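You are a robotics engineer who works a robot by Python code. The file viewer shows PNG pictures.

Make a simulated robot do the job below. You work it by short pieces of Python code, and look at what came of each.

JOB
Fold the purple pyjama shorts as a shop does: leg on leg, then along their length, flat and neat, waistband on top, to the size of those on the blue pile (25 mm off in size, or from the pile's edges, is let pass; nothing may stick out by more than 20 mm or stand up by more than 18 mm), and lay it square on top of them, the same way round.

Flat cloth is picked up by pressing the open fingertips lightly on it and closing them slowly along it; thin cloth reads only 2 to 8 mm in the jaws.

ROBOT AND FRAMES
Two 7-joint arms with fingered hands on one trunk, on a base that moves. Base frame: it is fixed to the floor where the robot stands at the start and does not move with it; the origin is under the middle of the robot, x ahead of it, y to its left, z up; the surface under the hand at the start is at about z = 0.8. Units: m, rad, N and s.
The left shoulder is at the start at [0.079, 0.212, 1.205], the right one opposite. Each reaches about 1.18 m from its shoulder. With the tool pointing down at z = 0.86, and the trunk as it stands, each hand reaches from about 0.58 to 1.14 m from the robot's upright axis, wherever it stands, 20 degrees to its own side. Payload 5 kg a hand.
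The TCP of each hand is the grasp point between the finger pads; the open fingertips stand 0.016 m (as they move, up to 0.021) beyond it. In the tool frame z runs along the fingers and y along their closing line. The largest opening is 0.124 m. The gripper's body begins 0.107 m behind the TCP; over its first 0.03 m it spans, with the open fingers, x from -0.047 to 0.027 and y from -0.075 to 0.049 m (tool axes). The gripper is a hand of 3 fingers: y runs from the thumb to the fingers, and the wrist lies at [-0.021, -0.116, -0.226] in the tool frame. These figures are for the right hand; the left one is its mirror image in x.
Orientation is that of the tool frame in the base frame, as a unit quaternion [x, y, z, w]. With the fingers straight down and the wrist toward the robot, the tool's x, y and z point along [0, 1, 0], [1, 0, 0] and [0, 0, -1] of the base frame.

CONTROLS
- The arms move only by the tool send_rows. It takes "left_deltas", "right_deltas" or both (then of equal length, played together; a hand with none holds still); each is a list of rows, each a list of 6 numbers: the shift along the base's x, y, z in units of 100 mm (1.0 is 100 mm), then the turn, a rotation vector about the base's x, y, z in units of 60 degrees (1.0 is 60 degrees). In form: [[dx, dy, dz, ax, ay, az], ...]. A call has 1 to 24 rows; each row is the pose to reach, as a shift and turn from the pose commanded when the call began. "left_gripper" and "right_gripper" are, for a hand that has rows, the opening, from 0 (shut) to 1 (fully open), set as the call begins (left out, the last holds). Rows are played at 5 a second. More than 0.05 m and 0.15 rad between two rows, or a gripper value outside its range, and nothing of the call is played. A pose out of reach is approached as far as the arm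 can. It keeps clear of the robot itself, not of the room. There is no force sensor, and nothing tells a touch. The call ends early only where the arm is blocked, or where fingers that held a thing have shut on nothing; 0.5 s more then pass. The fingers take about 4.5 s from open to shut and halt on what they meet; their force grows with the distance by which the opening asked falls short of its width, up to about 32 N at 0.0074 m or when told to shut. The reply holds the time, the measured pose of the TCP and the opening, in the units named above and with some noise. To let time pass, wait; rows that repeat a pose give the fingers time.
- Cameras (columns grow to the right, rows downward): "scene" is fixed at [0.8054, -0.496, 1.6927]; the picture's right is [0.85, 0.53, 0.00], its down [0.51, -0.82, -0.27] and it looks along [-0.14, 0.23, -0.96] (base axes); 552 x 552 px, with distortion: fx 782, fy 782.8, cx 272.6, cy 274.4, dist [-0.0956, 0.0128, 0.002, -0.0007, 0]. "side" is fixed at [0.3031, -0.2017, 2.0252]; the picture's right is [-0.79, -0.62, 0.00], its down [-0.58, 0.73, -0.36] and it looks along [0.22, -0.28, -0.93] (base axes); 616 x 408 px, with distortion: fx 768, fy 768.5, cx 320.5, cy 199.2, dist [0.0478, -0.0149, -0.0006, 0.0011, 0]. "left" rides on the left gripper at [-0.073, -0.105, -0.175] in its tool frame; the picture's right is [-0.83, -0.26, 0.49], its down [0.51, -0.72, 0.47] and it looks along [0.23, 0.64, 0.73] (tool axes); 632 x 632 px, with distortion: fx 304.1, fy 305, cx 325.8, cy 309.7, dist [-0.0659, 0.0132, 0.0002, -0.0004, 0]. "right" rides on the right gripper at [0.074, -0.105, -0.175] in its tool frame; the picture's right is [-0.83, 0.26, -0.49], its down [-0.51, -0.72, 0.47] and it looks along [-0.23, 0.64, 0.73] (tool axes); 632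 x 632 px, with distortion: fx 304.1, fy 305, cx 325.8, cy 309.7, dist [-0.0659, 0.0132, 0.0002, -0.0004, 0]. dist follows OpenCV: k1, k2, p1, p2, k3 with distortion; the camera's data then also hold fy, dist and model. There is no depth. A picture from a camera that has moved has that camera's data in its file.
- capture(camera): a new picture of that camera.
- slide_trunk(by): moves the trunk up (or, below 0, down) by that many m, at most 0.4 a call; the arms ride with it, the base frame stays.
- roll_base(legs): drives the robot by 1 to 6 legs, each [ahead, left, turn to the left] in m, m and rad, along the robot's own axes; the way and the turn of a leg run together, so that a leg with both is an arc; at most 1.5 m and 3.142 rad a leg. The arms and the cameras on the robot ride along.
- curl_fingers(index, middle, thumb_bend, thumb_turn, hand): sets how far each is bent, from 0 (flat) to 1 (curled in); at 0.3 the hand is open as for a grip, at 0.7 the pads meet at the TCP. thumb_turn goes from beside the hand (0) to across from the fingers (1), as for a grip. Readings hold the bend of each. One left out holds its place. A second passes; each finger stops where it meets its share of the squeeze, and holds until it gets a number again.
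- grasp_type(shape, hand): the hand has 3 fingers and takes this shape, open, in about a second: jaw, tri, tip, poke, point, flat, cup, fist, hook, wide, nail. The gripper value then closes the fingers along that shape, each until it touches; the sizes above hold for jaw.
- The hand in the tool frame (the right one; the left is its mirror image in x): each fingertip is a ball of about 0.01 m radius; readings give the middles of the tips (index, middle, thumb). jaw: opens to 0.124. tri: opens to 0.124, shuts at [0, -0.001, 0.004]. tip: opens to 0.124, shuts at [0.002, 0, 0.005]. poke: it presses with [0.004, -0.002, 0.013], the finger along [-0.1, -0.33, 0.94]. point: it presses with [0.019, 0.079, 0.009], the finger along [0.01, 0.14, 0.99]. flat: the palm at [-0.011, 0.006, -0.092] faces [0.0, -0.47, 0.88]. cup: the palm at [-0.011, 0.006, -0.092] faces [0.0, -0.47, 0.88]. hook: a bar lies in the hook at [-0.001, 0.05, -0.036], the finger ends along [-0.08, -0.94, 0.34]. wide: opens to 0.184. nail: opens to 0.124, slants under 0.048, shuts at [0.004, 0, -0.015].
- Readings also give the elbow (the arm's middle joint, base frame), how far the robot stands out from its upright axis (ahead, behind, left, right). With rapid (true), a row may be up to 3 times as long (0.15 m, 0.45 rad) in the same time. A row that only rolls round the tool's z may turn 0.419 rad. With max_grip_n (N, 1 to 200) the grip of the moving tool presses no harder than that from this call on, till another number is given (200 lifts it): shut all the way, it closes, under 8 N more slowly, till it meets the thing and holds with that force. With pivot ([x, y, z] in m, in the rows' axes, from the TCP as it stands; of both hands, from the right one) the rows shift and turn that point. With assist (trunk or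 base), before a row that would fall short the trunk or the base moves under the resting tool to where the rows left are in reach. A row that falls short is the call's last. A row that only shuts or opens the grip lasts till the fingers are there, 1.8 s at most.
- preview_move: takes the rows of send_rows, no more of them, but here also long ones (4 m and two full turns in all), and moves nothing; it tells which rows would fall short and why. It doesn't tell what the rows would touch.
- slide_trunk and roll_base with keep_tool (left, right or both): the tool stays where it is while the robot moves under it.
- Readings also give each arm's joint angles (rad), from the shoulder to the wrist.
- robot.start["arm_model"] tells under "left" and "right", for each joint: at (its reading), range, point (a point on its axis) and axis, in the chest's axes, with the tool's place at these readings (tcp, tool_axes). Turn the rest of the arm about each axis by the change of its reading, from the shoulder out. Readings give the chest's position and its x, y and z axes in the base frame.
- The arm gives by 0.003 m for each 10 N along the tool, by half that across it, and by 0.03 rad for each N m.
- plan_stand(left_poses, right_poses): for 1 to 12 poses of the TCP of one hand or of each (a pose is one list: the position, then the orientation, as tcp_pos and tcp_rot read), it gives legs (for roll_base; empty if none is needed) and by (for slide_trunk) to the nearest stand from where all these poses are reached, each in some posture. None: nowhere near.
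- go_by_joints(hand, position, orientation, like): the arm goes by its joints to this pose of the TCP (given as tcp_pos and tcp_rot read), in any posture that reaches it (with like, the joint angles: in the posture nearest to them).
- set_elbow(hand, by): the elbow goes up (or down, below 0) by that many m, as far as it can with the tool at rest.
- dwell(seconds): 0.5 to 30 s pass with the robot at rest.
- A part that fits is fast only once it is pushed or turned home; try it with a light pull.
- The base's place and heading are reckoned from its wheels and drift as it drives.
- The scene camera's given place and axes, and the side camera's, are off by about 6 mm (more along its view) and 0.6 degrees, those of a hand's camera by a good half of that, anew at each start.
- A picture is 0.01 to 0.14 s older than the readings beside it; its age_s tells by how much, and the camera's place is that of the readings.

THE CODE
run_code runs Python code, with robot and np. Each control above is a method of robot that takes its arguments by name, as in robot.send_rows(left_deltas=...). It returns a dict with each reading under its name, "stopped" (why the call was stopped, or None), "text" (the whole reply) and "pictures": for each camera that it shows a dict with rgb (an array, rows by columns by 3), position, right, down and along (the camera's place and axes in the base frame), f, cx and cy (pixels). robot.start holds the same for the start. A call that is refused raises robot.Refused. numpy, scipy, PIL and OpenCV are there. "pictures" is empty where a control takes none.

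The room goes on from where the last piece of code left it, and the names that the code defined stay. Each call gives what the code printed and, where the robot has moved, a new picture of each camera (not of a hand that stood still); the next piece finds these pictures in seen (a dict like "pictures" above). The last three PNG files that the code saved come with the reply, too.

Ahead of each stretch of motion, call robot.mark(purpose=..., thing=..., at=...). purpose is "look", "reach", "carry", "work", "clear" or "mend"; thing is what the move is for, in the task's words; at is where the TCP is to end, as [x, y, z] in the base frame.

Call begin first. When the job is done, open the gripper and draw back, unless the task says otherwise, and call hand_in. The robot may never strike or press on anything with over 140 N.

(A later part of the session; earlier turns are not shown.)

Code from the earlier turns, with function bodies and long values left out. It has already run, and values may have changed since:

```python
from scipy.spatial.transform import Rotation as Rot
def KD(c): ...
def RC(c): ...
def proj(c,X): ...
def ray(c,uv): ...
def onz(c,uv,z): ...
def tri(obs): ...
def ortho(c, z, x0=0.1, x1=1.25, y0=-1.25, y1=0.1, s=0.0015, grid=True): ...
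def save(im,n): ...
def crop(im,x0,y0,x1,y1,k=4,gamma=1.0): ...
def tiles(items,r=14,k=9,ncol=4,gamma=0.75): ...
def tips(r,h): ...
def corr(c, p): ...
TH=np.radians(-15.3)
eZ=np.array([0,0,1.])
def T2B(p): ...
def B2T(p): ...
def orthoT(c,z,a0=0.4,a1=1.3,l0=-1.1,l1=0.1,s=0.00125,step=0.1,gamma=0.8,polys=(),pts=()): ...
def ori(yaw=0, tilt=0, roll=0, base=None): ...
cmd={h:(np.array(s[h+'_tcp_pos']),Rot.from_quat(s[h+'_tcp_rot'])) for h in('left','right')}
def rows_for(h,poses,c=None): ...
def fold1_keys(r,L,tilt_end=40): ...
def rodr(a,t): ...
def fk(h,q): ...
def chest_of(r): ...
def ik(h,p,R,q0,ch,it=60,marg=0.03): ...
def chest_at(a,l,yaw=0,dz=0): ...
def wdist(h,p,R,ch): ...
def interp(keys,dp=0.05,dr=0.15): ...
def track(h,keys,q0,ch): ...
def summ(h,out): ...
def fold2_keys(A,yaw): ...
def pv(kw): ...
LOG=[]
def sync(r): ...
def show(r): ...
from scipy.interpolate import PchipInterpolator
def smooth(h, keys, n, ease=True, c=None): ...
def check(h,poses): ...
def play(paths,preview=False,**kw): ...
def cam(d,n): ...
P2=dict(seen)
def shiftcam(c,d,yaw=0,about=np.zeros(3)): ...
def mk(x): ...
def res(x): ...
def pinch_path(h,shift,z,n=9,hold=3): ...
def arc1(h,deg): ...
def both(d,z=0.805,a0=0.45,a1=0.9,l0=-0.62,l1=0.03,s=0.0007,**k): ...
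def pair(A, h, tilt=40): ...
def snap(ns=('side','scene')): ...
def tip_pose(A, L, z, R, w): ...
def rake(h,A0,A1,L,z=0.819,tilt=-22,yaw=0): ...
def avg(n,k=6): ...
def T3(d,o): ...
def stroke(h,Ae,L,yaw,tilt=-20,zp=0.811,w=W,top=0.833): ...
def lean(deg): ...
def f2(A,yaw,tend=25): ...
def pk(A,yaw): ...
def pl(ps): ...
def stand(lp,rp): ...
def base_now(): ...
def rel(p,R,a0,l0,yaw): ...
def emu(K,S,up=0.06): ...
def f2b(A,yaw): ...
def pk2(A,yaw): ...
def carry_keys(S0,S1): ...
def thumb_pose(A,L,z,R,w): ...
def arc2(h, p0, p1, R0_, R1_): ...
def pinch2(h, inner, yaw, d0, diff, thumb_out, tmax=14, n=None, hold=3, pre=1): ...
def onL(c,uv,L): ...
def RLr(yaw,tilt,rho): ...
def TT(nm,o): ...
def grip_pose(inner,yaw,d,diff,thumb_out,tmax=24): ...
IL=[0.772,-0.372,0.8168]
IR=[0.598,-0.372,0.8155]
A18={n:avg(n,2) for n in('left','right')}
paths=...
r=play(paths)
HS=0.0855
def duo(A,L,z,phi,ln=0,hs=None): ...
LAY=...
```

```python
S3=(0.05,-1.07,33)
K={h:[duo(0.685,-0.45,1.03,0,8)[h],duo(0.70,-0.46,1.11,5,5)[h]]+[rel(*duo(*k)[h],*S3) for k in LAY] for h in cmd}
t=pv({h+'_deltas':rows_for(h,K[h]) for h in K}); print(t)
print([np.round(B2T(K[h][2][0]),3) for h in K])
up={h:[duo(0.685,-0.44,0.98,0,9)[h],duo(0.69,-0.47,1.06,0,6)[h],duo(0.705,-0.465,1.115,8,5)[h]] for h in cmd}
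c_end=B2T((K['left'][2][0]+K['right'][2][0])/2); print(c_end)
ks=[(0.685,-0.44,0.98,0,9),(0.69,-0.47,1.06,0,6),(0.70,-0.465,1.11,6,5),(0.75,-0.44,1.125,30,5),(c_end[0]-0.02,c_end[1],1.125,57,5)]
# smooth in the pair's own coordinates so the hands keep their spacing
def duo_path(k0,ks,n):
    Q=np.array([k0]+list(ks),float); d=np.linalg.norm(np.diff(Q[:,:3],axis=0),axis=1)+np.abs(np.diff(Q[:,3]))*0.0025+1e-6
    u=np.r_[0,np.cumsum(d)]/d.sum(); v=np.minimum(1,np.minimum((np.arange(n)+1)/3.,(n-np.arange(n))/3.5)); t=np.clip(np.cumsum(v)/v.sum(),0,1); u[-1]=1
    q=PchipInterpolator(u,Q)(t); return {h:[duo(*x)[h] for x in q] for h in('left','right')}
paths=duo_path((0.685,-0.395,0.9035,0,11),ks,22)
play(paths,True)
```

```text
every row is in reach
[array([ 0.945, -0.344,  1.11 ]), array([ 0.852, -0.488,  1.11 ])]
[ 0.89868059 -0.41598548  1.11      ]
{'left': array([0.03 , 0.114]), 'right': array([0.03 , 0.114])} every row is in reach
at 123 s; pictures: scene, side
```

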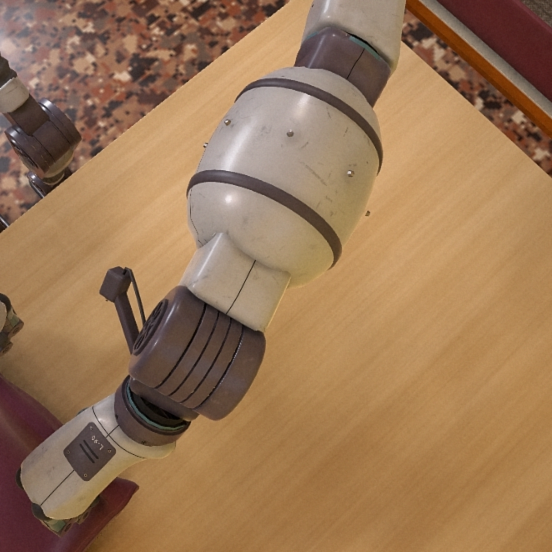

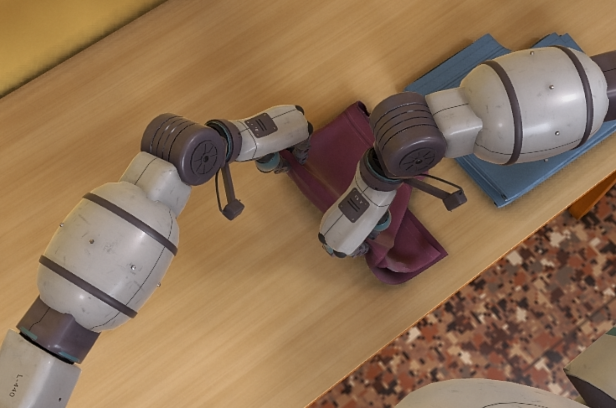

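```python
robot.mark(purpose='carry',thing='folded purple pyjama shorts',at=list(paths['left'][-1][0]))
r=play(paths); show(r); print(B2T(r['right_elbow']),B2T(r['left_elbow']),r['stands out'])
```

```text
t 128.1 stopped None base [0.0342, -0.2661, -0.263] chest [0.0905, -0.2834, 1.216]
left T [ 0.9257 -0.3449  1.1246] err mm [ 0.5 -0.6 -0.4] rot err [-0.05  0.03 -0.08] w 0.0 bend [0.69, 0.71, 0.66, 1.0]
    tips [[-0.0073, 0.0052, 0.0058], [0.0182, 0.0028, 0.0052], [0.0029, -0.0205, 0.0039]] q [2.217, 0.436, -1.466, 1.597, 1.265, -1.121, 0.661]
right T [ 0.8326 -0.489   1.1244] err mm [ 0.4 -1.4 -0.6] rot err [-0.18  0.21 -0.34] w 0.0 bend [0.69, 0.71, 0.66, 1.0]
    tips [[0.0086, 0.0038, 0.0056], [-0.0121, 0.0045, 0.0048], [0.0036, -0.0205, 0.0054]] q [2.236, 0.731, -1.477, 1.353, 2.199, -1.937, -1.756]
[ 0.55708226 -0.7516411   1.2649    ] [0.62136919 0.13473805 1.2671    ] [0.89, 0.27, 0.46, 0.59]
at 128 s; pictures: scene, right, left, side
```

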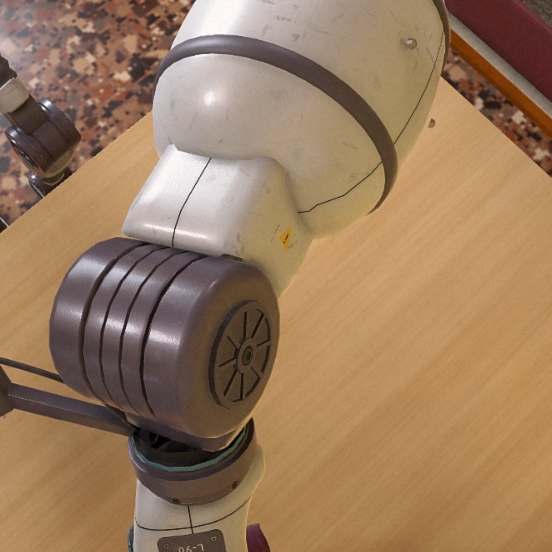

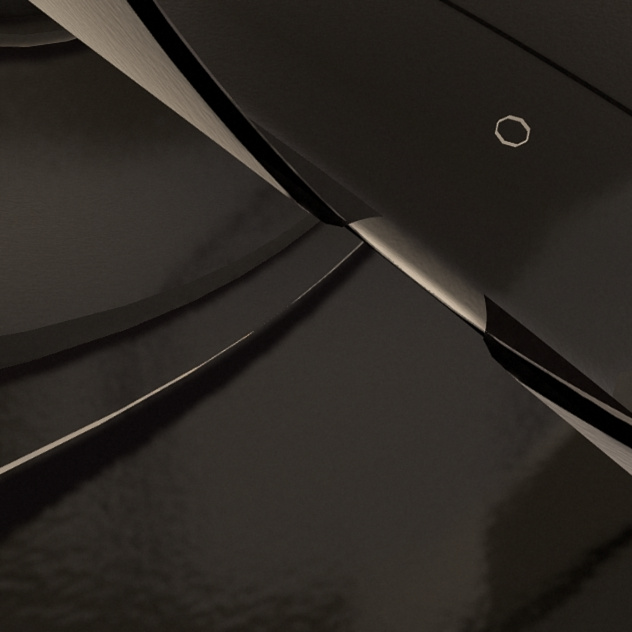

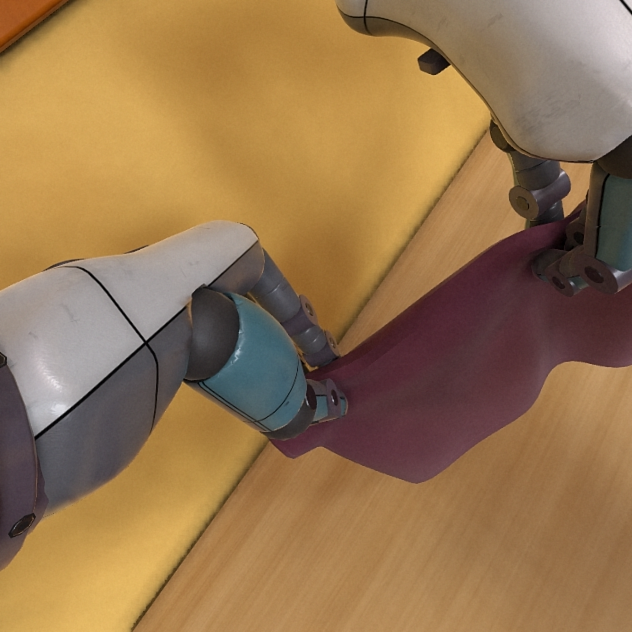

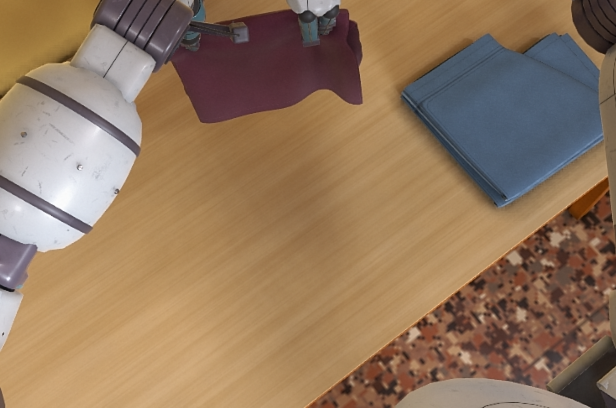

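```python
b,hd=base_now(); tgt_b=T2B([S3[0],S3[1],0]); th=TH+np.radians(S3[2])-hd
d=Rot.from_euler('z',-hd).apply(tgt_b-b)[:2]
M=np.array([[np.sin(th),-(1-np.cos(th))],[1-np.cos(th),np.sin(th)]])/th
v=np.linalg.solve(M,d); print(v,th)
robot.mark(purpose='carry',thing='folded purple pyjama shorts, to the blue pile',at=list(T2B([0.79,-0.70,1.125])))
r=robot.roll_base(legs=[[v[0],v[1],th]]); LOG.append(r); sync(r); show(r)
print(B2T([*r['robot x, y, heading'][:2],0]),np.degrees(r['robot x, y, heading'][2]-TH),B2T(r['right_elbow']))
```

```text
[-0.29007228 -0.78343817] 0.5719232776029963
t 135.5 stopped None base [-0.2369, -1.0492, 0.296] chest [-0.1778, -1.0299, 1.2156]
left T [ 0.7983 -0.7151  1.1254] err mm [0. 0. 0.] rot err [0. 0. 0.] w 0.0 bend [0.7, 0.71, 0.66, 1.0]
    tips [[-0.0084, 0.0046, 0.005], [0.0182, 0.0028, 0.0052], [0.003, -0.0201, 0.004]] q [2.217, 0.436, -1.466, 1.597, 1.264, -1.121, 0.661]
right T [ 0.795  -0.8857  1.1248] err mm [0. 0. 0.] rot err [0. 0. 0.] w 0.0 bend [0.69, 0.71, 0.67, 1.0]
    tips [[0.0086, 0.0038, 0.0056], [-0.0129, 0.0031, 0.005], [0.0057, -0.0205, 0.0051]] q [2.234, 0.73, -1.477, 1.354, 2.199, -1.936, -1.754]
[ 0.04835195 -1.07452517  0.        ] 32.259550735872374 [ 0.70207726 -1.25512563  1.2652    ]
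at 135 s; pictures: scene, right, left, side
```

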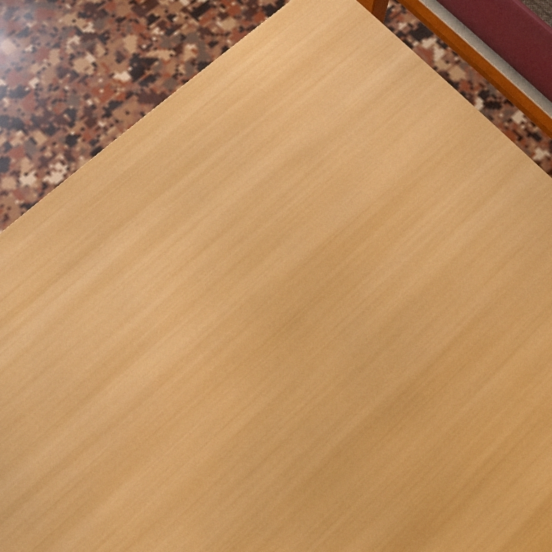

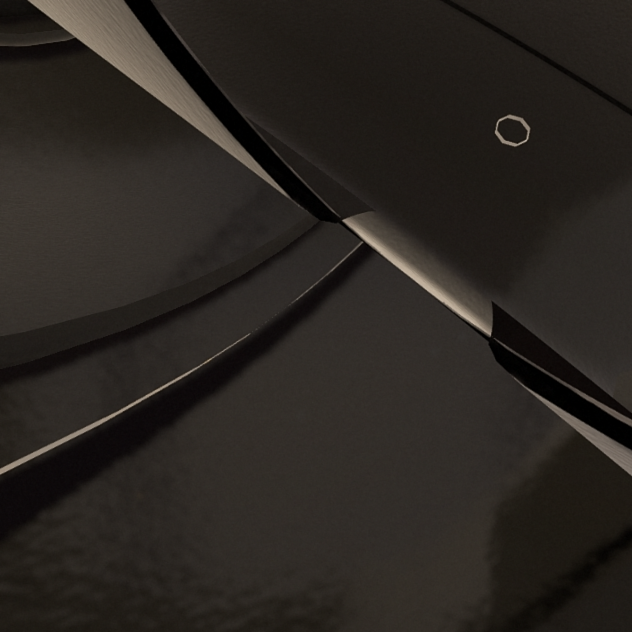

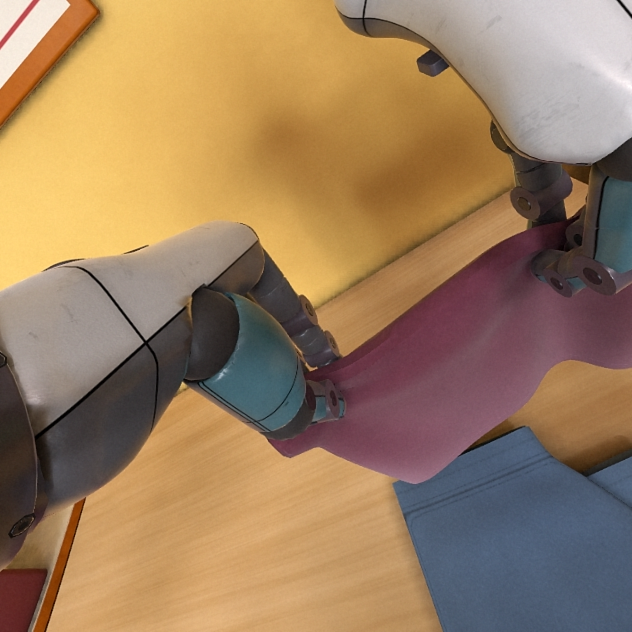

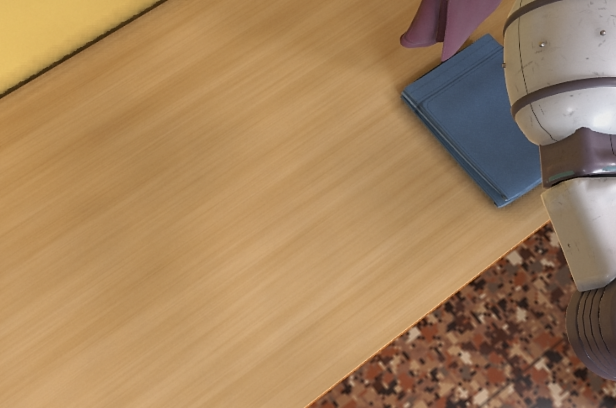

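```python
A19={n:avg(n,3) for n in('left','side')}
ol=[[0.788,-0.64],[0.788,-0.8416],[0.745,-0.843],[0.716,-0.86],[0.716,-0.941],[0.703,-0.958],[0.515,-0.925],[0.52,-0.64]]
save(np.hstack([orthoT(cam(A19,'left'),0.84,0.6,0.9,-1.0,-0.58,0.0007,0.05,0.7,polys=[ol]),orthoT(cam(P2,'side'),0.84,0.6,0.9,-1.0,-0.58,0.0007,0.05,0.7,polys=[ol])]),'o1.png')
save(np.hstack([crop(A19['side']['rgb'],380,0,520,120,4,0.55),crop(A19['left']['rgb'],380,400,560,520,4,0.6)]),'c1.png')
cl=cam(A19,'left')
print(B2T(onz(cl,(527,426),0.837)),B2T(onz(cl,(392,483),0.843)))
print('far table edge',[np.round(B2T(onz(cl,uv,0.8)),3) for uv in [(320,312),(420,247),(510,192)]], [np.round(B2T(onz(cam(A19,'side'),uv,0.8)),3) for uv in [(0,99),(165,1)]])
```

```text
[ 0.7847873  -0.84109419  0.837     ] [ 0.78826278 -0.65206999  0.843     ]
far table edge [array([ 1.199, -0.611,  0.8  ]), array([ 1.207, -0.887,  0.8  ]), array([ 1.205, -1.106,  0.8  ])] [array([ 1.218, -0.067,  0.8  ]), array([ 1.221, -0.417,  0.8  ])]
at 137 s; pictures: o1.png, c1.png
```

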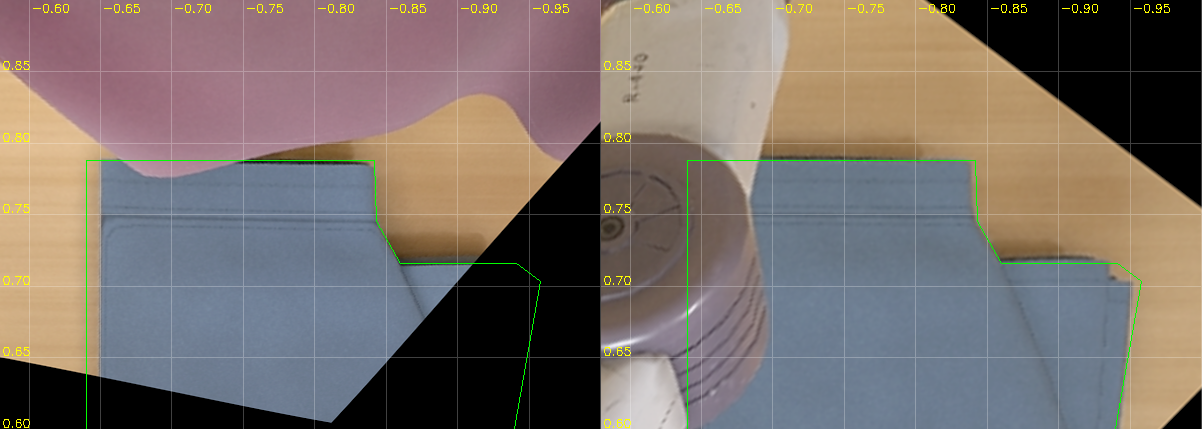

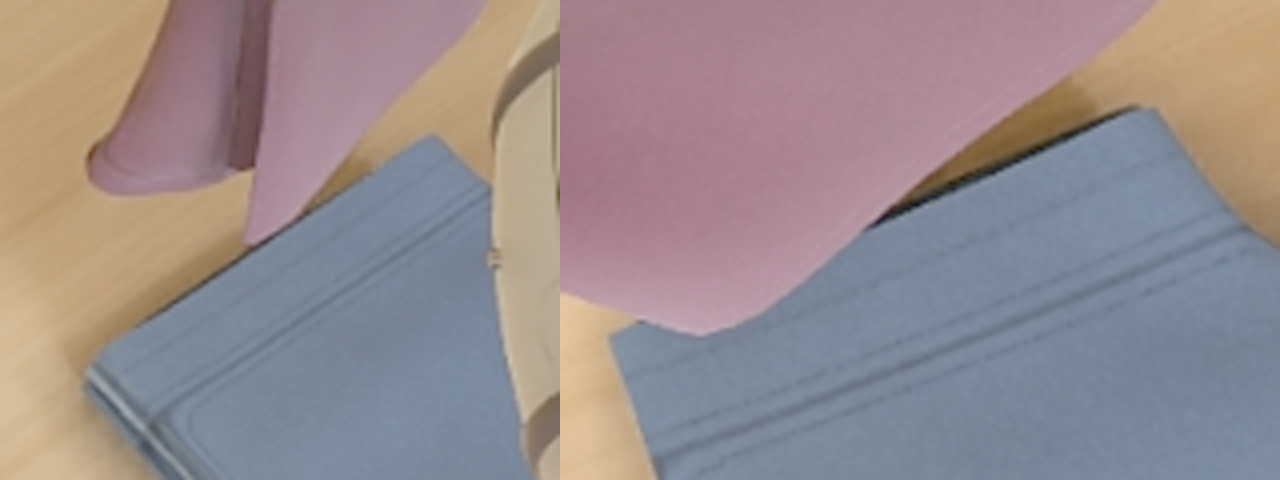

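```python
TT('leg inner corner',[(A19,'left',(417,483)),(A19,'side',(442,61))])
for z in (0.88,0.89,0.90,0.91): print(z,np.round(B2T(onz(cam(A19,'side'),(402,42),z)),3))
print(B2T(tips(r,'left')),B2T(tips(r,'right')))
```

```text
leg inner corner [ 0.764  -0.6988  0.9081] [(-1.2, -1.7), (0.9, 0.9)]
0.88 [ 0.848 -0.682  0.88 ]
0.89 [ 0.843 -0.677  0.89 ]
0.9 [ 0.839 -0.672  0.9  ]
0.91 [ 0.834 -0.667  0.91 ]
[[ 0.80316853 -0.72359065  1.12084127]
 [ 0.80185192 -0.69696462  1.12044024]
 [ 0.77867728 -0.71176885  1.11962718]] [[ 0.79152518 -0.8942649   1.11891516]
 [ 0.79260192 -0.87278029  1.1195084 ]
 [ 0.81574167 -0.89184304  1.12153163]]
at 137 s; pictures: none, as the robot has not moved
```

```python
def handcam(r,h):
    R=Rot.from_quat(r[h+'_tcp_rot']); p=np.array(r[h+'_tcp_pos'])
    r0=LOG[-1]; Ra=Rot.from_quat(r0[h+'_tcp_rot']); pa=np.array(r0[h+'_tcp_pos']); c=dict(cam(A19,h)); D=R*Ra.inv()
    c['position']=p+D.apply(c['position']-pa)
    for k in('right','down','along'): c[k]=D.apply(c[k])
    return c
rp=LOG[-2]; cL=handcam(rp,'left'); cS=cam(A19,'side')
mid=(np.array(rp['left_tcp_pos'])+np.array(rp['right_tcp_pos']))/2
ex=np.array(rp['left_tcp_pos'])-np.array(rp['right_tcp_pos']); ex[2]=0; ex/=np.linalg.norm(ex); ef=np.cross(ex,eZ)
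loc=lambda X:np.round([(X-mid)@ef,(X-mid)@ex,X[2]-mid[2]],3)
for nm,a,b in [('inner corner',(203,123),(419,483)),('wave',(325,89),(556,363)),('mid hem',(292,106),(530,410))]:
    X,e=tri([(cS,a),(cL,b)]); print(nm,'(far,left,up)',loc(X),e)
for z in (0.90,0.91,0.92,0.93,0.94): print('outer corner',z,loc(onz(cS,(363,103),z)),'fold right end',loc(onz(cS,(348,10),z+0.2)))
```

```text
inner corner (far,left,up) [-0.039  0.1   -0.205] [array([2. , 0.7]), array([-3.1, -0. ])]
wave (far,left,up) [ 0.017 -0.097 -0.217] [array([-0.5,  0.7]), array([ 0.1, -1.2])]
mid hem (far,left,up) [-0.021 -0.041 -0.196] [array([-0.3,  0.2]), array([ 0.3, -0.5])]
outer corner 0.9 [-0.008 -0.159 -0.225] fold right end [ 0.035 -0.13  -0.024]
outer corner 0.91 [-0.013 -0.158 -0.214] fold right end [ 0.028 -0.129 -0.014]
outer corner 0.92 [-0.019 -0.157 -0.205] fold right end [ 0.021 -0.128 -0.004]
outer corner 0.93 [-0.024 -0.156 -0.194] fold right end [ 0.014 -0.127  0.006]
outer corner 0.94 [-0.029 -0.155 -0.185] fold right end [ 0.007 -0.126  0.015]
at 137 s; pictures: none, as the robot has not moved
```

```python
k0=(0.7967,-0.8004,1.125,89,5)
ks=[(0.795,-0.784,1.085,90,5),(0.788,-0.782,1.064,90,5),(0.755,-0.782,1.056,90,5)]
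paths=duo_path(k0,ks,11)
play(paths,True)
robot.mark(purpose='carry',thing='folded purple pyjama shorts, onto the blue pile',at=list(paths['left'][-1][0]))
r=play(paths); show(r); print(B2T(r['right_elbow']))
A20={n:avg(n,2) for n in('left','side')}
save(np.hstack([crop(A20['side']['rgb'],380,0,540,140,4,0.55),crop(A20['left']['rgb'],350,350,630,630,2,0.6)]),'c1.png')
```

```text
{'left': array([0.013, 0.006]), 'right': array([0.013, 0.006])} every row is in reach
t 139.7 stopped None base [-0.2369, -1.0494, 0.296] chest [-0.1779, -1.0304, 1.2176]
left T [ 0.7551 -0.6972  1.0554] err mm [ 0.1 -0.7 -0.6] rot err [ 0.1  -0.55 -0.15] w 0.0 bend [0.7, 0.71, 0.66, 1.0]
    tips [[-0.0084, 0.0046, 0.005], [0.0182, 0.0028, 0.0052], [0.003, -0.0201, 0.004]] q [2.133, 0.545, -1.503, 1.752, 1.147, -1.075, 0.749]
right T [ 0.7555 -0.8677  1.0563] err mm [ 0.5 -0.2  0.3] rot err [-0.06  0.   -0.16] w 0.0 bend [0.69, 0.71, 0.67, 1.0]
    tips [[0.0086, 0.0038, 0.0056], [-0.0129, 0.0031, 0.005], [0.0057, -0.0205, 0.0051]] q [2.142, 0.744, -1.48, 1.487, 2.157, -1.819, -1.717]
[ 0.70508914 -1.25969274  1.232     ]
at 140 s; pictures: scene, right, left, side, c1.png
```

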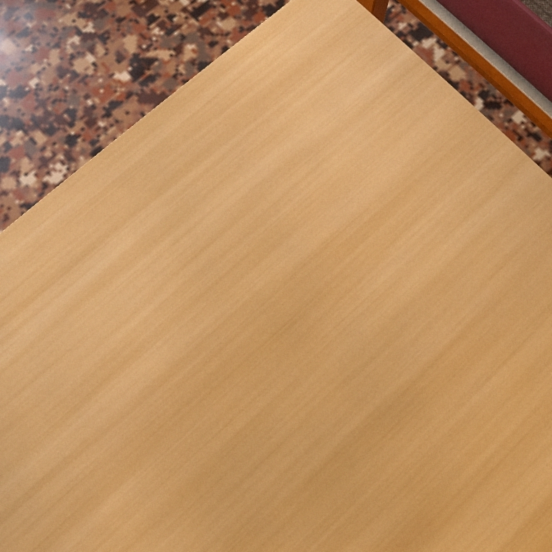

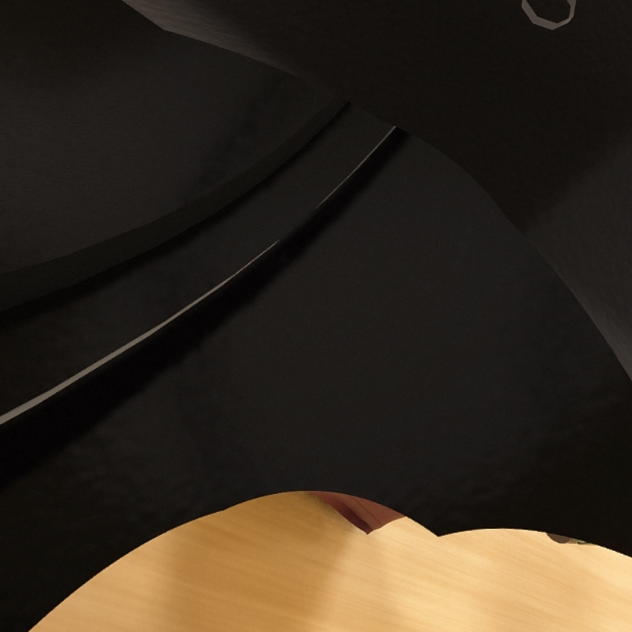

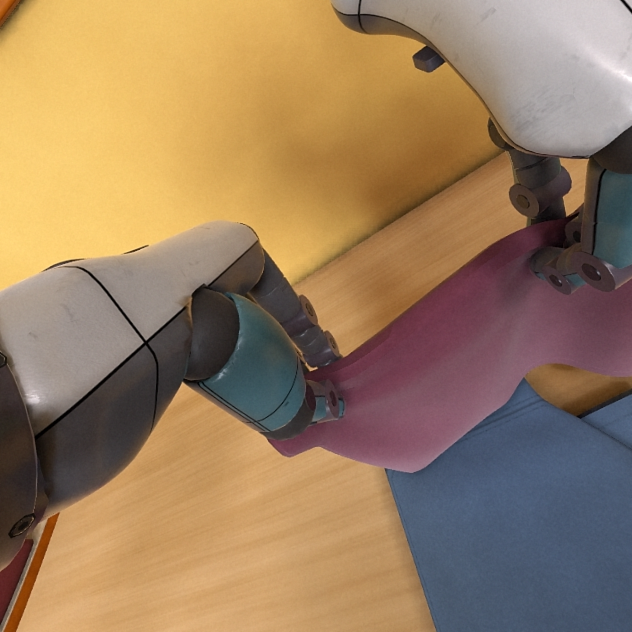

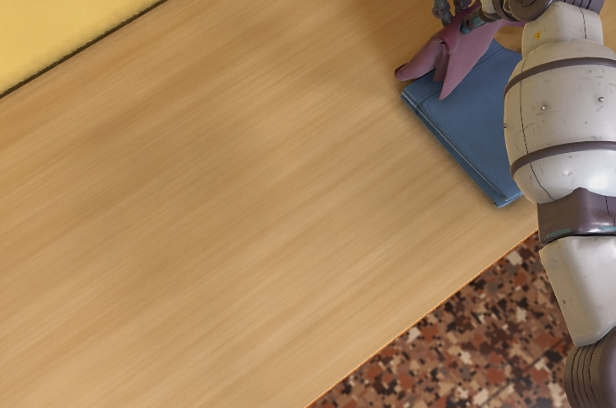

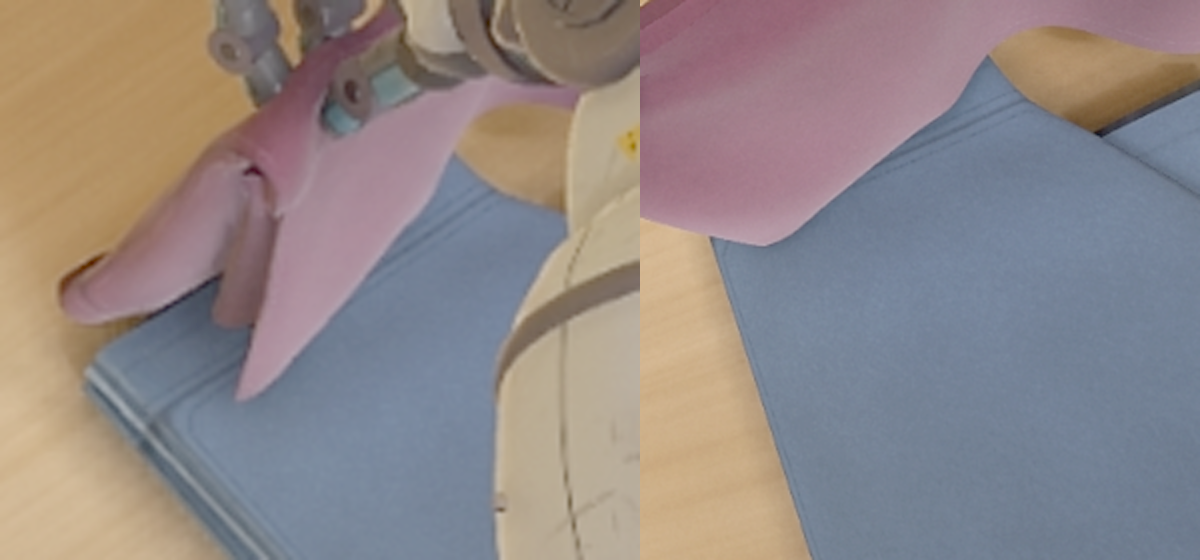

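```python
TT('outer leg corner',[(A20,'left',(413,472)),(A20,'side',(440,100))])
cs=cam(A20,'side')
for z in (0.843,0.85,0.86): print(z,'inner leg',np.round(B2T(onz(cs,(435.5,82),z)),3),'outer',np.round(B2T(onz(cs,(440,100),z)),3),'mid',np.round(B2T(onz(cs,(484,54),z)),3))
for z in (0.82,0.83,0.84): print(z,'waist',np.round(B2T(onz(cs,(397,78),z)),3))
TT('hem mid',[(A20,'left',(507,403)),(A20,'side',(484,54))])
```

```text
outer leg corner [ 0.7328 -0.6812  0.8392] [(-0.6, -1.1), (0.4, 0.6)]
0.843 inner leg [ 0.765 -0.696  0.843] outer [ 0.733 -0.679  0.843] mid [ 0.757 -0.802  0.843]
0.85 inner leg [ 0.763 -0.693  0.85 ] outer [ 0.731 -0.676  0.85 ] mid [ 0.755 -0.798  0.85 ]
0.86 inner leg [ 0.759 -0.688  0.86 ] outer [ 0.727 -0.671  0.86 ] mid [ 0.751 -0.792  0.86 ]
0.82 waist [ 0.821 -0.657  0.82 ]
0.83 waist [ 0.817 -0.653  0.83 ]
0.84 waist [ 0.813 -0.648  0.84 ]
hem mid [ 0.7623 -0.8115  0.8256] [(-0.4, -0.6), (0.2, 0.4)]
at 140 s; pictures: none, as the robot has not moved
```

```python
k0=(0.755,-0.782,1.056,90,5); ks=[(0.742,-0.782,1.060,90,4),(0.718,-0.782,1.058,90,4)]
paths=duo_path(k0,ks,6)
robot.mark(purpose='carry',thing='folded purple pyjama shorts, onto the blue pile',at=list(paths['left'][-1][0]))
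r=play(paths); show(r)
A20={n:avg(n,2) for n in('left','side')}
save(np.hstack([crop(A20['side']['rgb'],380,0,540,140,4,0.55),crop(A20['left']['rgb'],350,300,630,580,2,0.6)]),'c1.png')
save(orthoT(cam(A20,'side'),0.845,0.6,0.9,-1.0,-0.58,0.0006,0.05,0.6,polys=[ol]),'o1.png')
```

```text
t 141.5 stopped None base [-0.2369, -1.0494, 0.296] chest [-0.1776, -1.0303, 1.2166]
left T [ 0.7178 -0.6973  1.0579] err mm [-0.2 -0.8 -0.1] rot err [-0.01 -0.17 -0.07] w 0.0 bend [0.7, 0.71, 0.66, 1.0]
    tips [[-0.0084, 0.0046, 0.005], [0.0182, 0.0028, 0.0052], [0.003, -0.0201, 0.004]] q [2.152, 0.602, -1.506, 1.841, 1.169, -1.105, 0.773]
right T [ 0.7187 -0.8676  1.0583] err mm [ 0.7 -0.1  0.3] rot err [-0.08 -0.26 -0.07] w 0.0 bend [0.69, 0.71, 0.67, 1.0]
    tips [[0.0103, 0.005, 0.0051], [-0.0129, 0.0031, 0.005], [0.0057, -0.0205, 0.0051]] q [2.149, 0.764, -1.482, 1.585, 2.192, -1.778, -1.649]
at 142 s; pictures: scene, right, left, side, c1.png, o1.png
```

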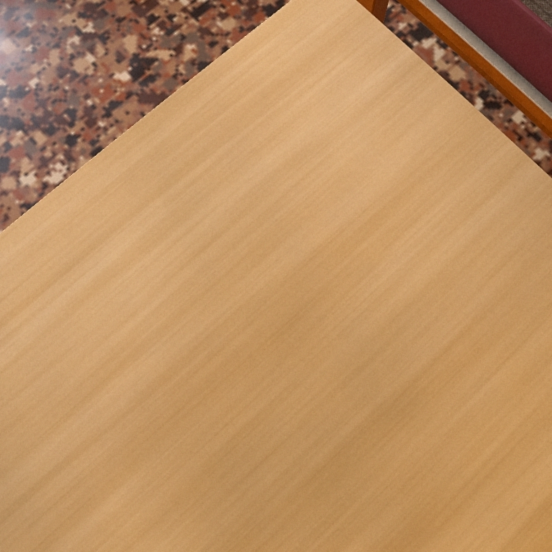

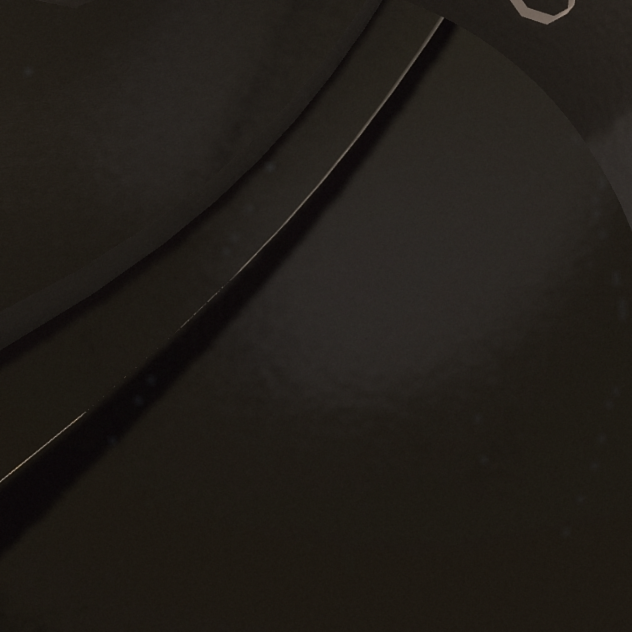

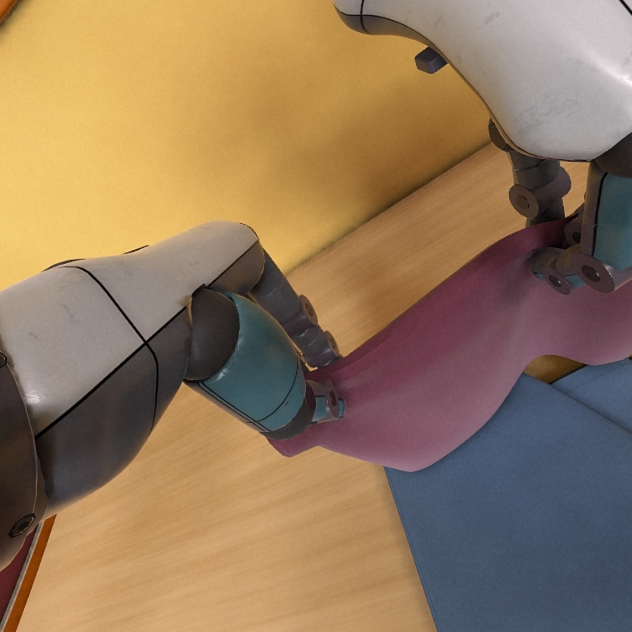

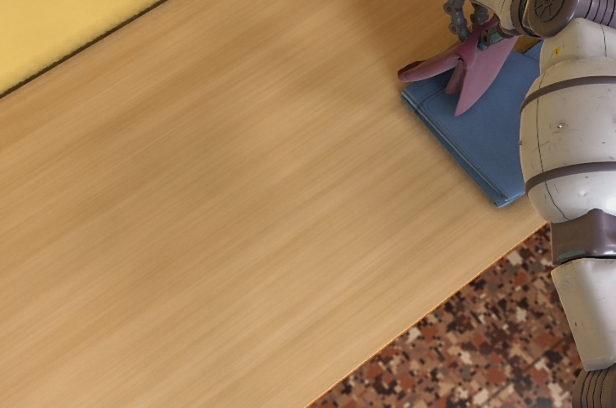

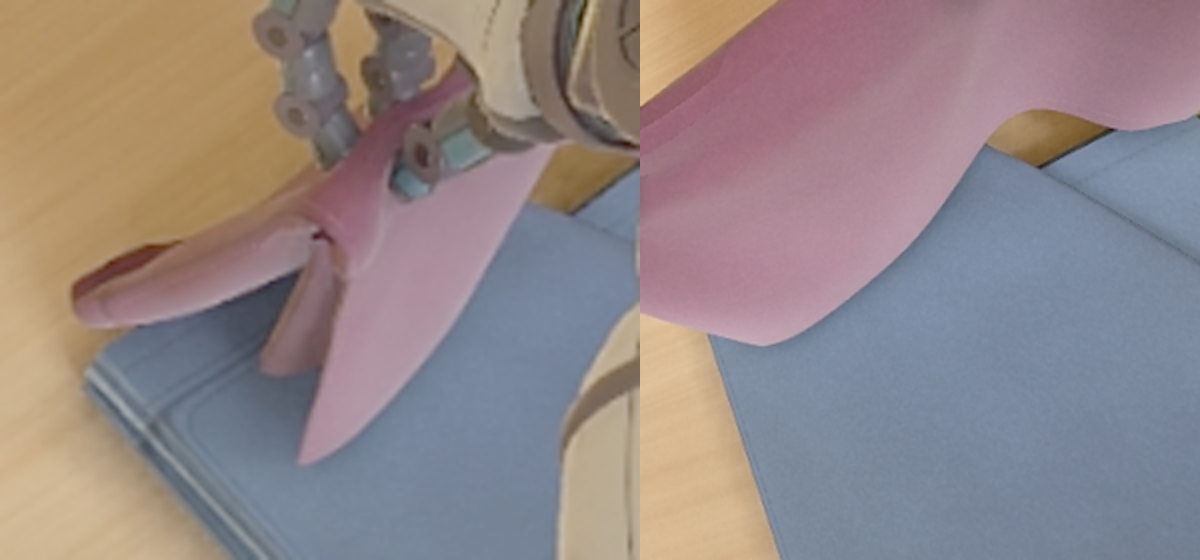

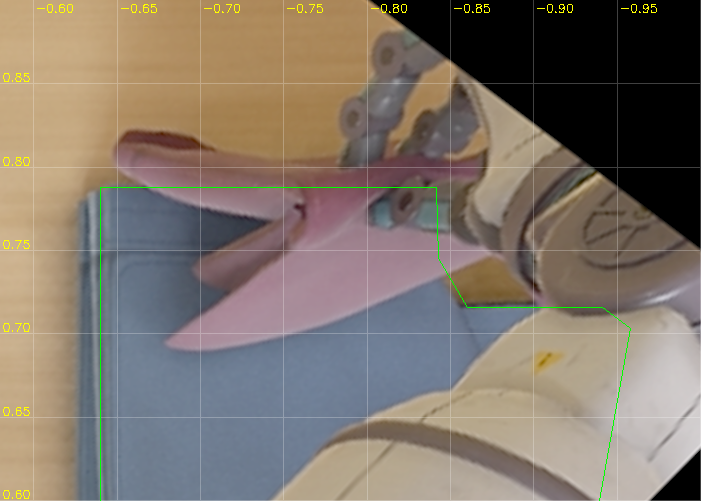

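```python
k0=(0.718,-0.782,1.058,90,4); ks=[(0.688,-0.782,1.046,90,6),(0.662,-0.782,1.015,90,9),(0.622,-0.782,0.965,90,14)]
paths=duo_path(k0,ks,11)
play(paths,True)
robot.mark(purpose='carry',thing='folded purple pyjama shorts, onto the blue pile',at=list(paths['left'][-1][0]))
r=play(paths); show(r); print(B2T(r['right_elbow']))
A20={n:avg(n,2) for n in('left','side')}
save(np.hstack([crop(A20['side']['rgb'],380,20,540,160,4,0.55),crop(A20['left']['rgb'],280,250,560,530,2,0.6)]),'c1.png')
save(orthoT(cam(A20,'side'),0.848,0.5,0.9,-1.0,-0.58,0.0006,0.05,0.6,polys=[ol]),'o1.png')
```

```text
{'left': array([0.016, 0.021]), 'right': array([0.016, 0.021])} every row is in reach
t 144.9 stopped None base [-0.2369, -1.0494, 0.296] chest [-0.1775, -1.0304, 1.2164]
left T [ 0.6225 -0.6973  0.9654] err mm [ 0.5 -0.8  0.4] rot err [ 0.04 -0.17 -0.17] w 0.0 bend [0.7, 0.71, 0.66, 1.0]
    tips [[-0.0084, 0.0046, 0.005], [0.0182, 0.0028, 0.0052], [0.003, -0.0201, 0.004]] q [1.963, 0.831, -1.55, 2.182, 0.74, -0.979, 1.016]
right T [ 0.6217 -0.8675  0.9647] err mm [-0.3  0.  -0.3] rot err [-0.01  0.15 -0.09] w 0.0 bend [0.69, 0.71, 0.67, 1.0]
    tips [[0.0089, 0.0042, 0.0054], [-0.0129, 0.0031, 0.005], [0.0057, -0.0205, 0.0051]] q [2.091, 0.805, -1.564, 1.941, 1.976, -1.525, -1.447]
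[ 0.70198941 -1.28853284  1.2082    ]
at 145 s; pictures: scene, right, left, side, c1.png, o1.png
```

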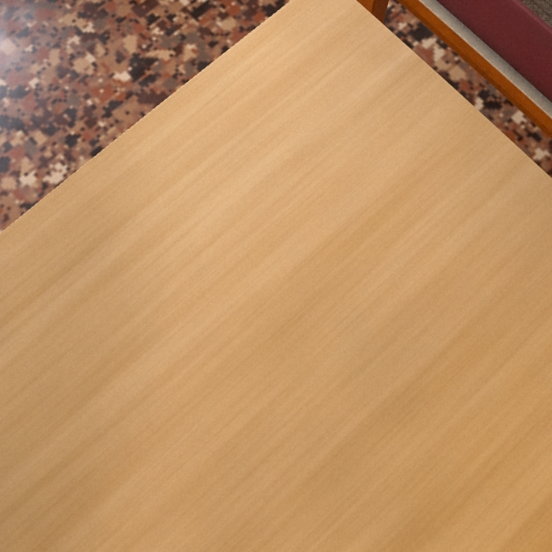

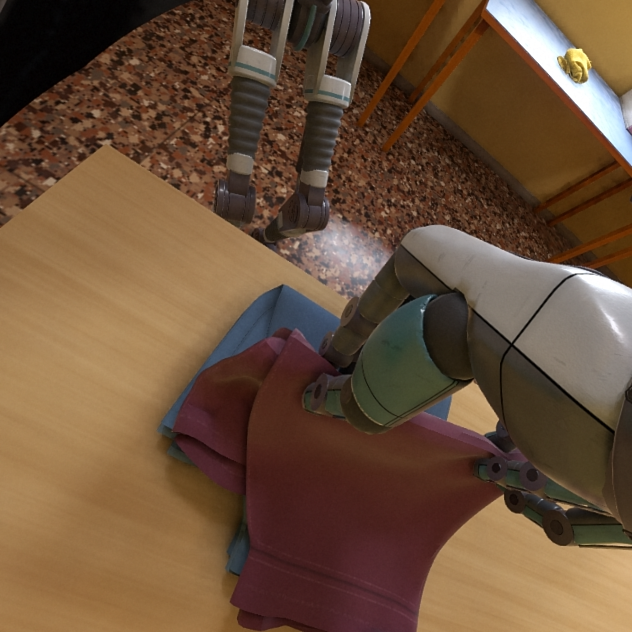

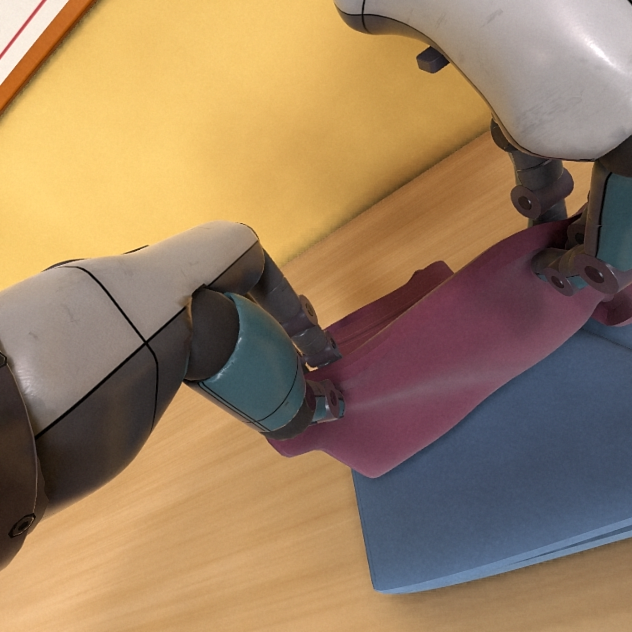

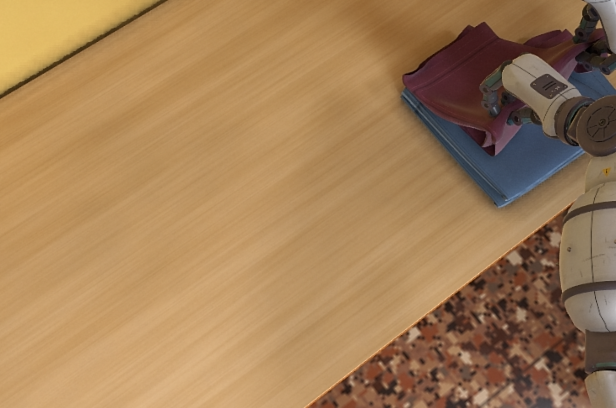

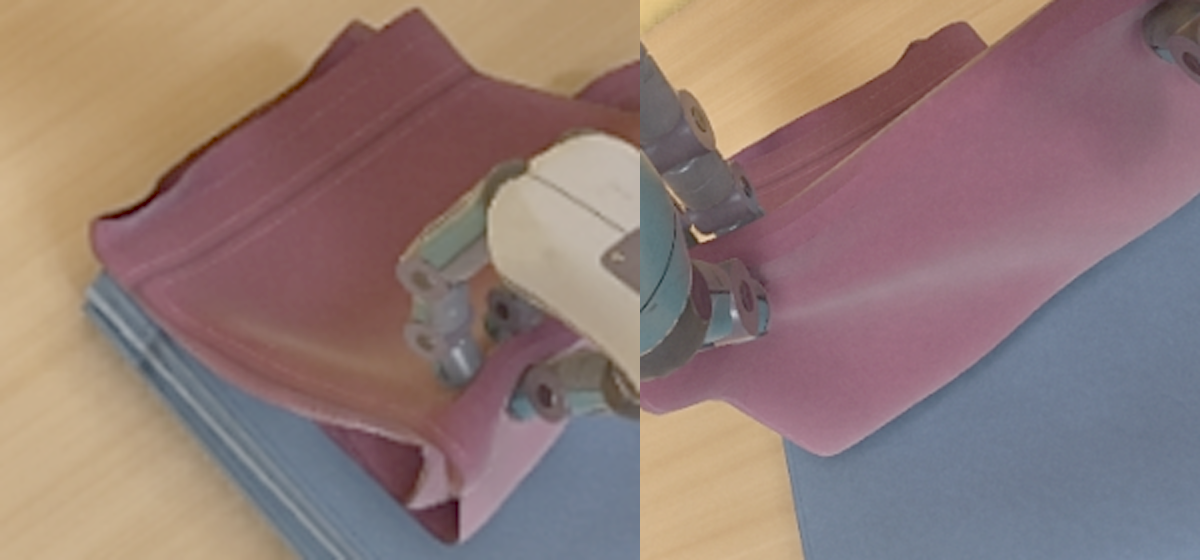

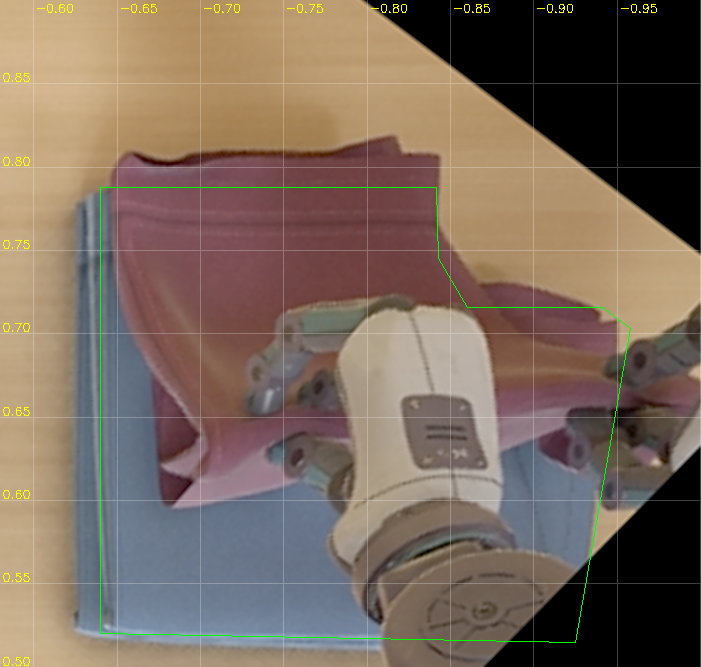

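```python
A20['right']=avg('right',3)
save(np.hstack([crop(A20['right']['rgb'],140,280,380,632,3,0.5)]),'c1.png')
save(orthoT(cam(A20,'right'),0.845,0.5,0.9,-1.0,-0.58,0.0006,0.05,0.55,polys=[ol]),'o1.png')
save(np.hstack([crop(A20['left']['rgb'],520,220,632,350,5,0.5),crop(A20['side']['rgb'],510,0,616,130,5,0.5)]),'c2.png')
```

```text
at 145 s; pictures: c1.png, o1.png, c2.png
```

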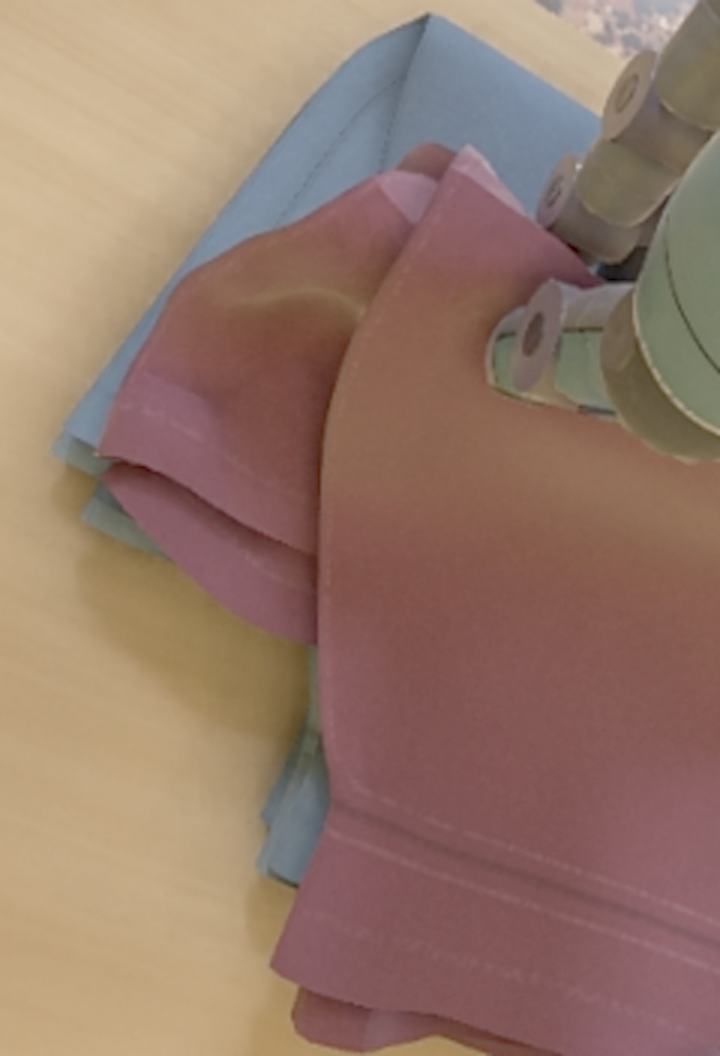

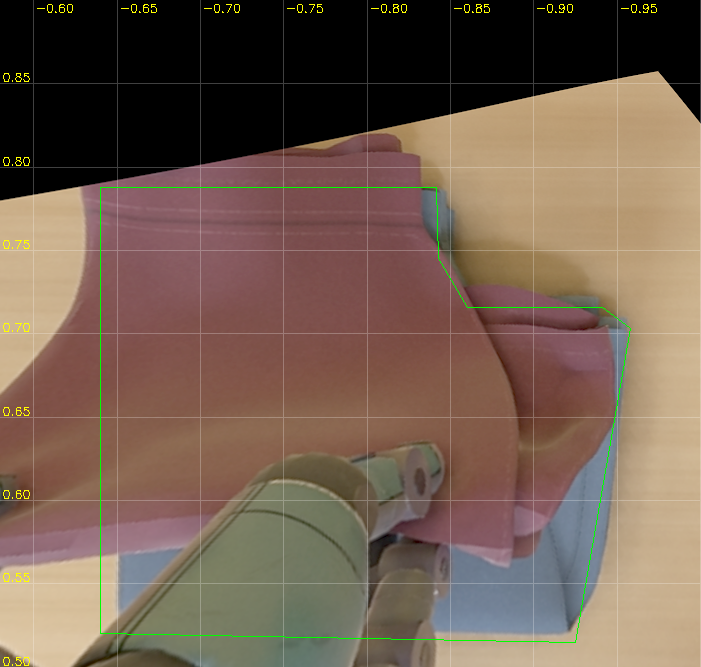

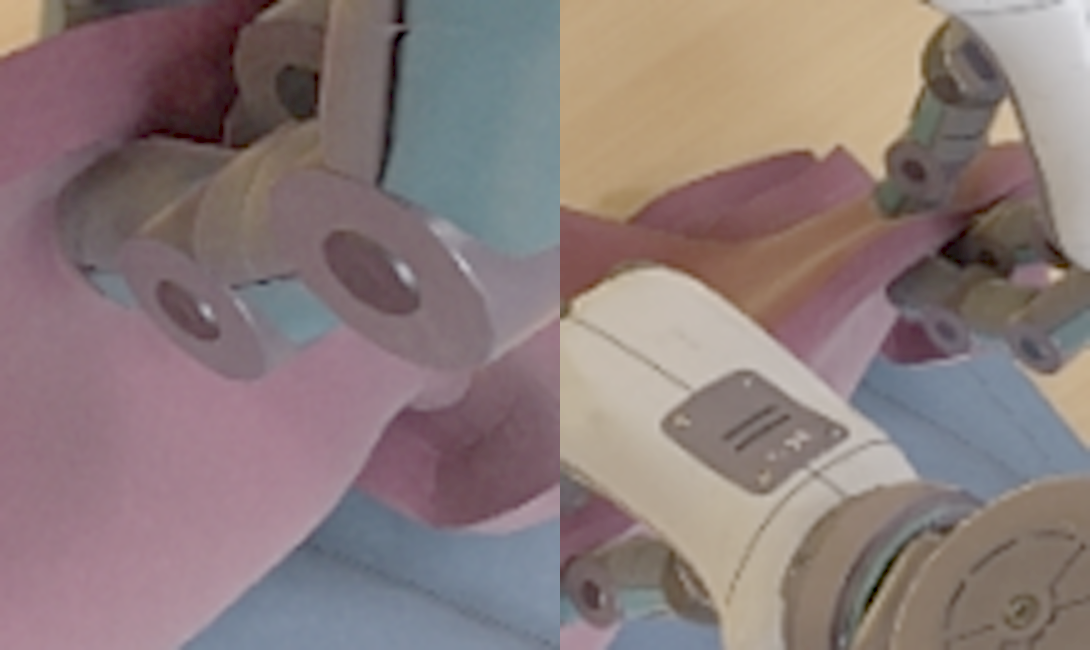

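```python
k0=(0.622,-0.782,0.965,90,14); ks=[(0.590,-0.784,0.922,90,14),(0.565,-0.785,0.890,90,12)]
paths=duo_path(k0,ks,9)
play(paths,True)
robot.mark(purpose='carry',thing='folded purple pyjama shorts, onto the blue pile',at=list(paths['left'][-1][0]))
r=play(paths); show(r); print(B2T(r['right_elbow']))
A21={n:avg(n,2) for n in('left','side','right')}
save(np.hstack([crop(A21['side']['rgb'],430,100,570,230,4,0.55),crop(A21['left']['rgb'],250,220,632,567,1.5,0.6)[:520]]),'c1.png')
save(np.hstack([orthoT(cam(A21,n),0.85,0.47,0.85,-1.0,-0.6,0.0007,0.05,0.6,polys=[ol]) for n in('side','right')]),'o1.png')
```

```text
{'left': array([0.014, 0.012]), 'right': array([0.014, 0.012])} every row is in reach
t 147.2 stopped None base [-0.2369, -1.0494, 0.296] chest [-0.1775, -1.0305, 1.2149]
left T [ 0.5654 -0.7004  0.8902] err mm [ 0.4 -0.9  0.2] rot err [-0.2  -0.4  -0.17] w 0.0 bend [0.7, 0.71, 0.66, 1.0]
    tips [[-0.0084, 0.0046, 0.005], [0.0182, 0.0028, 0.0052], [0.003, -0.0201, 0.004]] q [1.845, 0.911, -1.599, 2.271, 0.583, -0.96, 1.07]
right T [ 0.5654 -0.8709  0.8908] err mm [ 0.4 -0.4  0.8] rot err [ 0.09 -0.19 -0.05] w 0.0 bend [0.69, 0.71, 0.67, 1.0]
    tips [[0.0089, 0.0042, 0.0054], [-0.0129, 0.0031, 0.005], [0.0057, -0.0205, 0.0051]] q [1.997, 0.798, -1.614, 2.039, 1.888, -1.405, -1.379]
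[ 0.70111863 -1.2853498   1.1699    ]
at 147 s; pictures: scene, right, left, side, c1.png, o1.png
```

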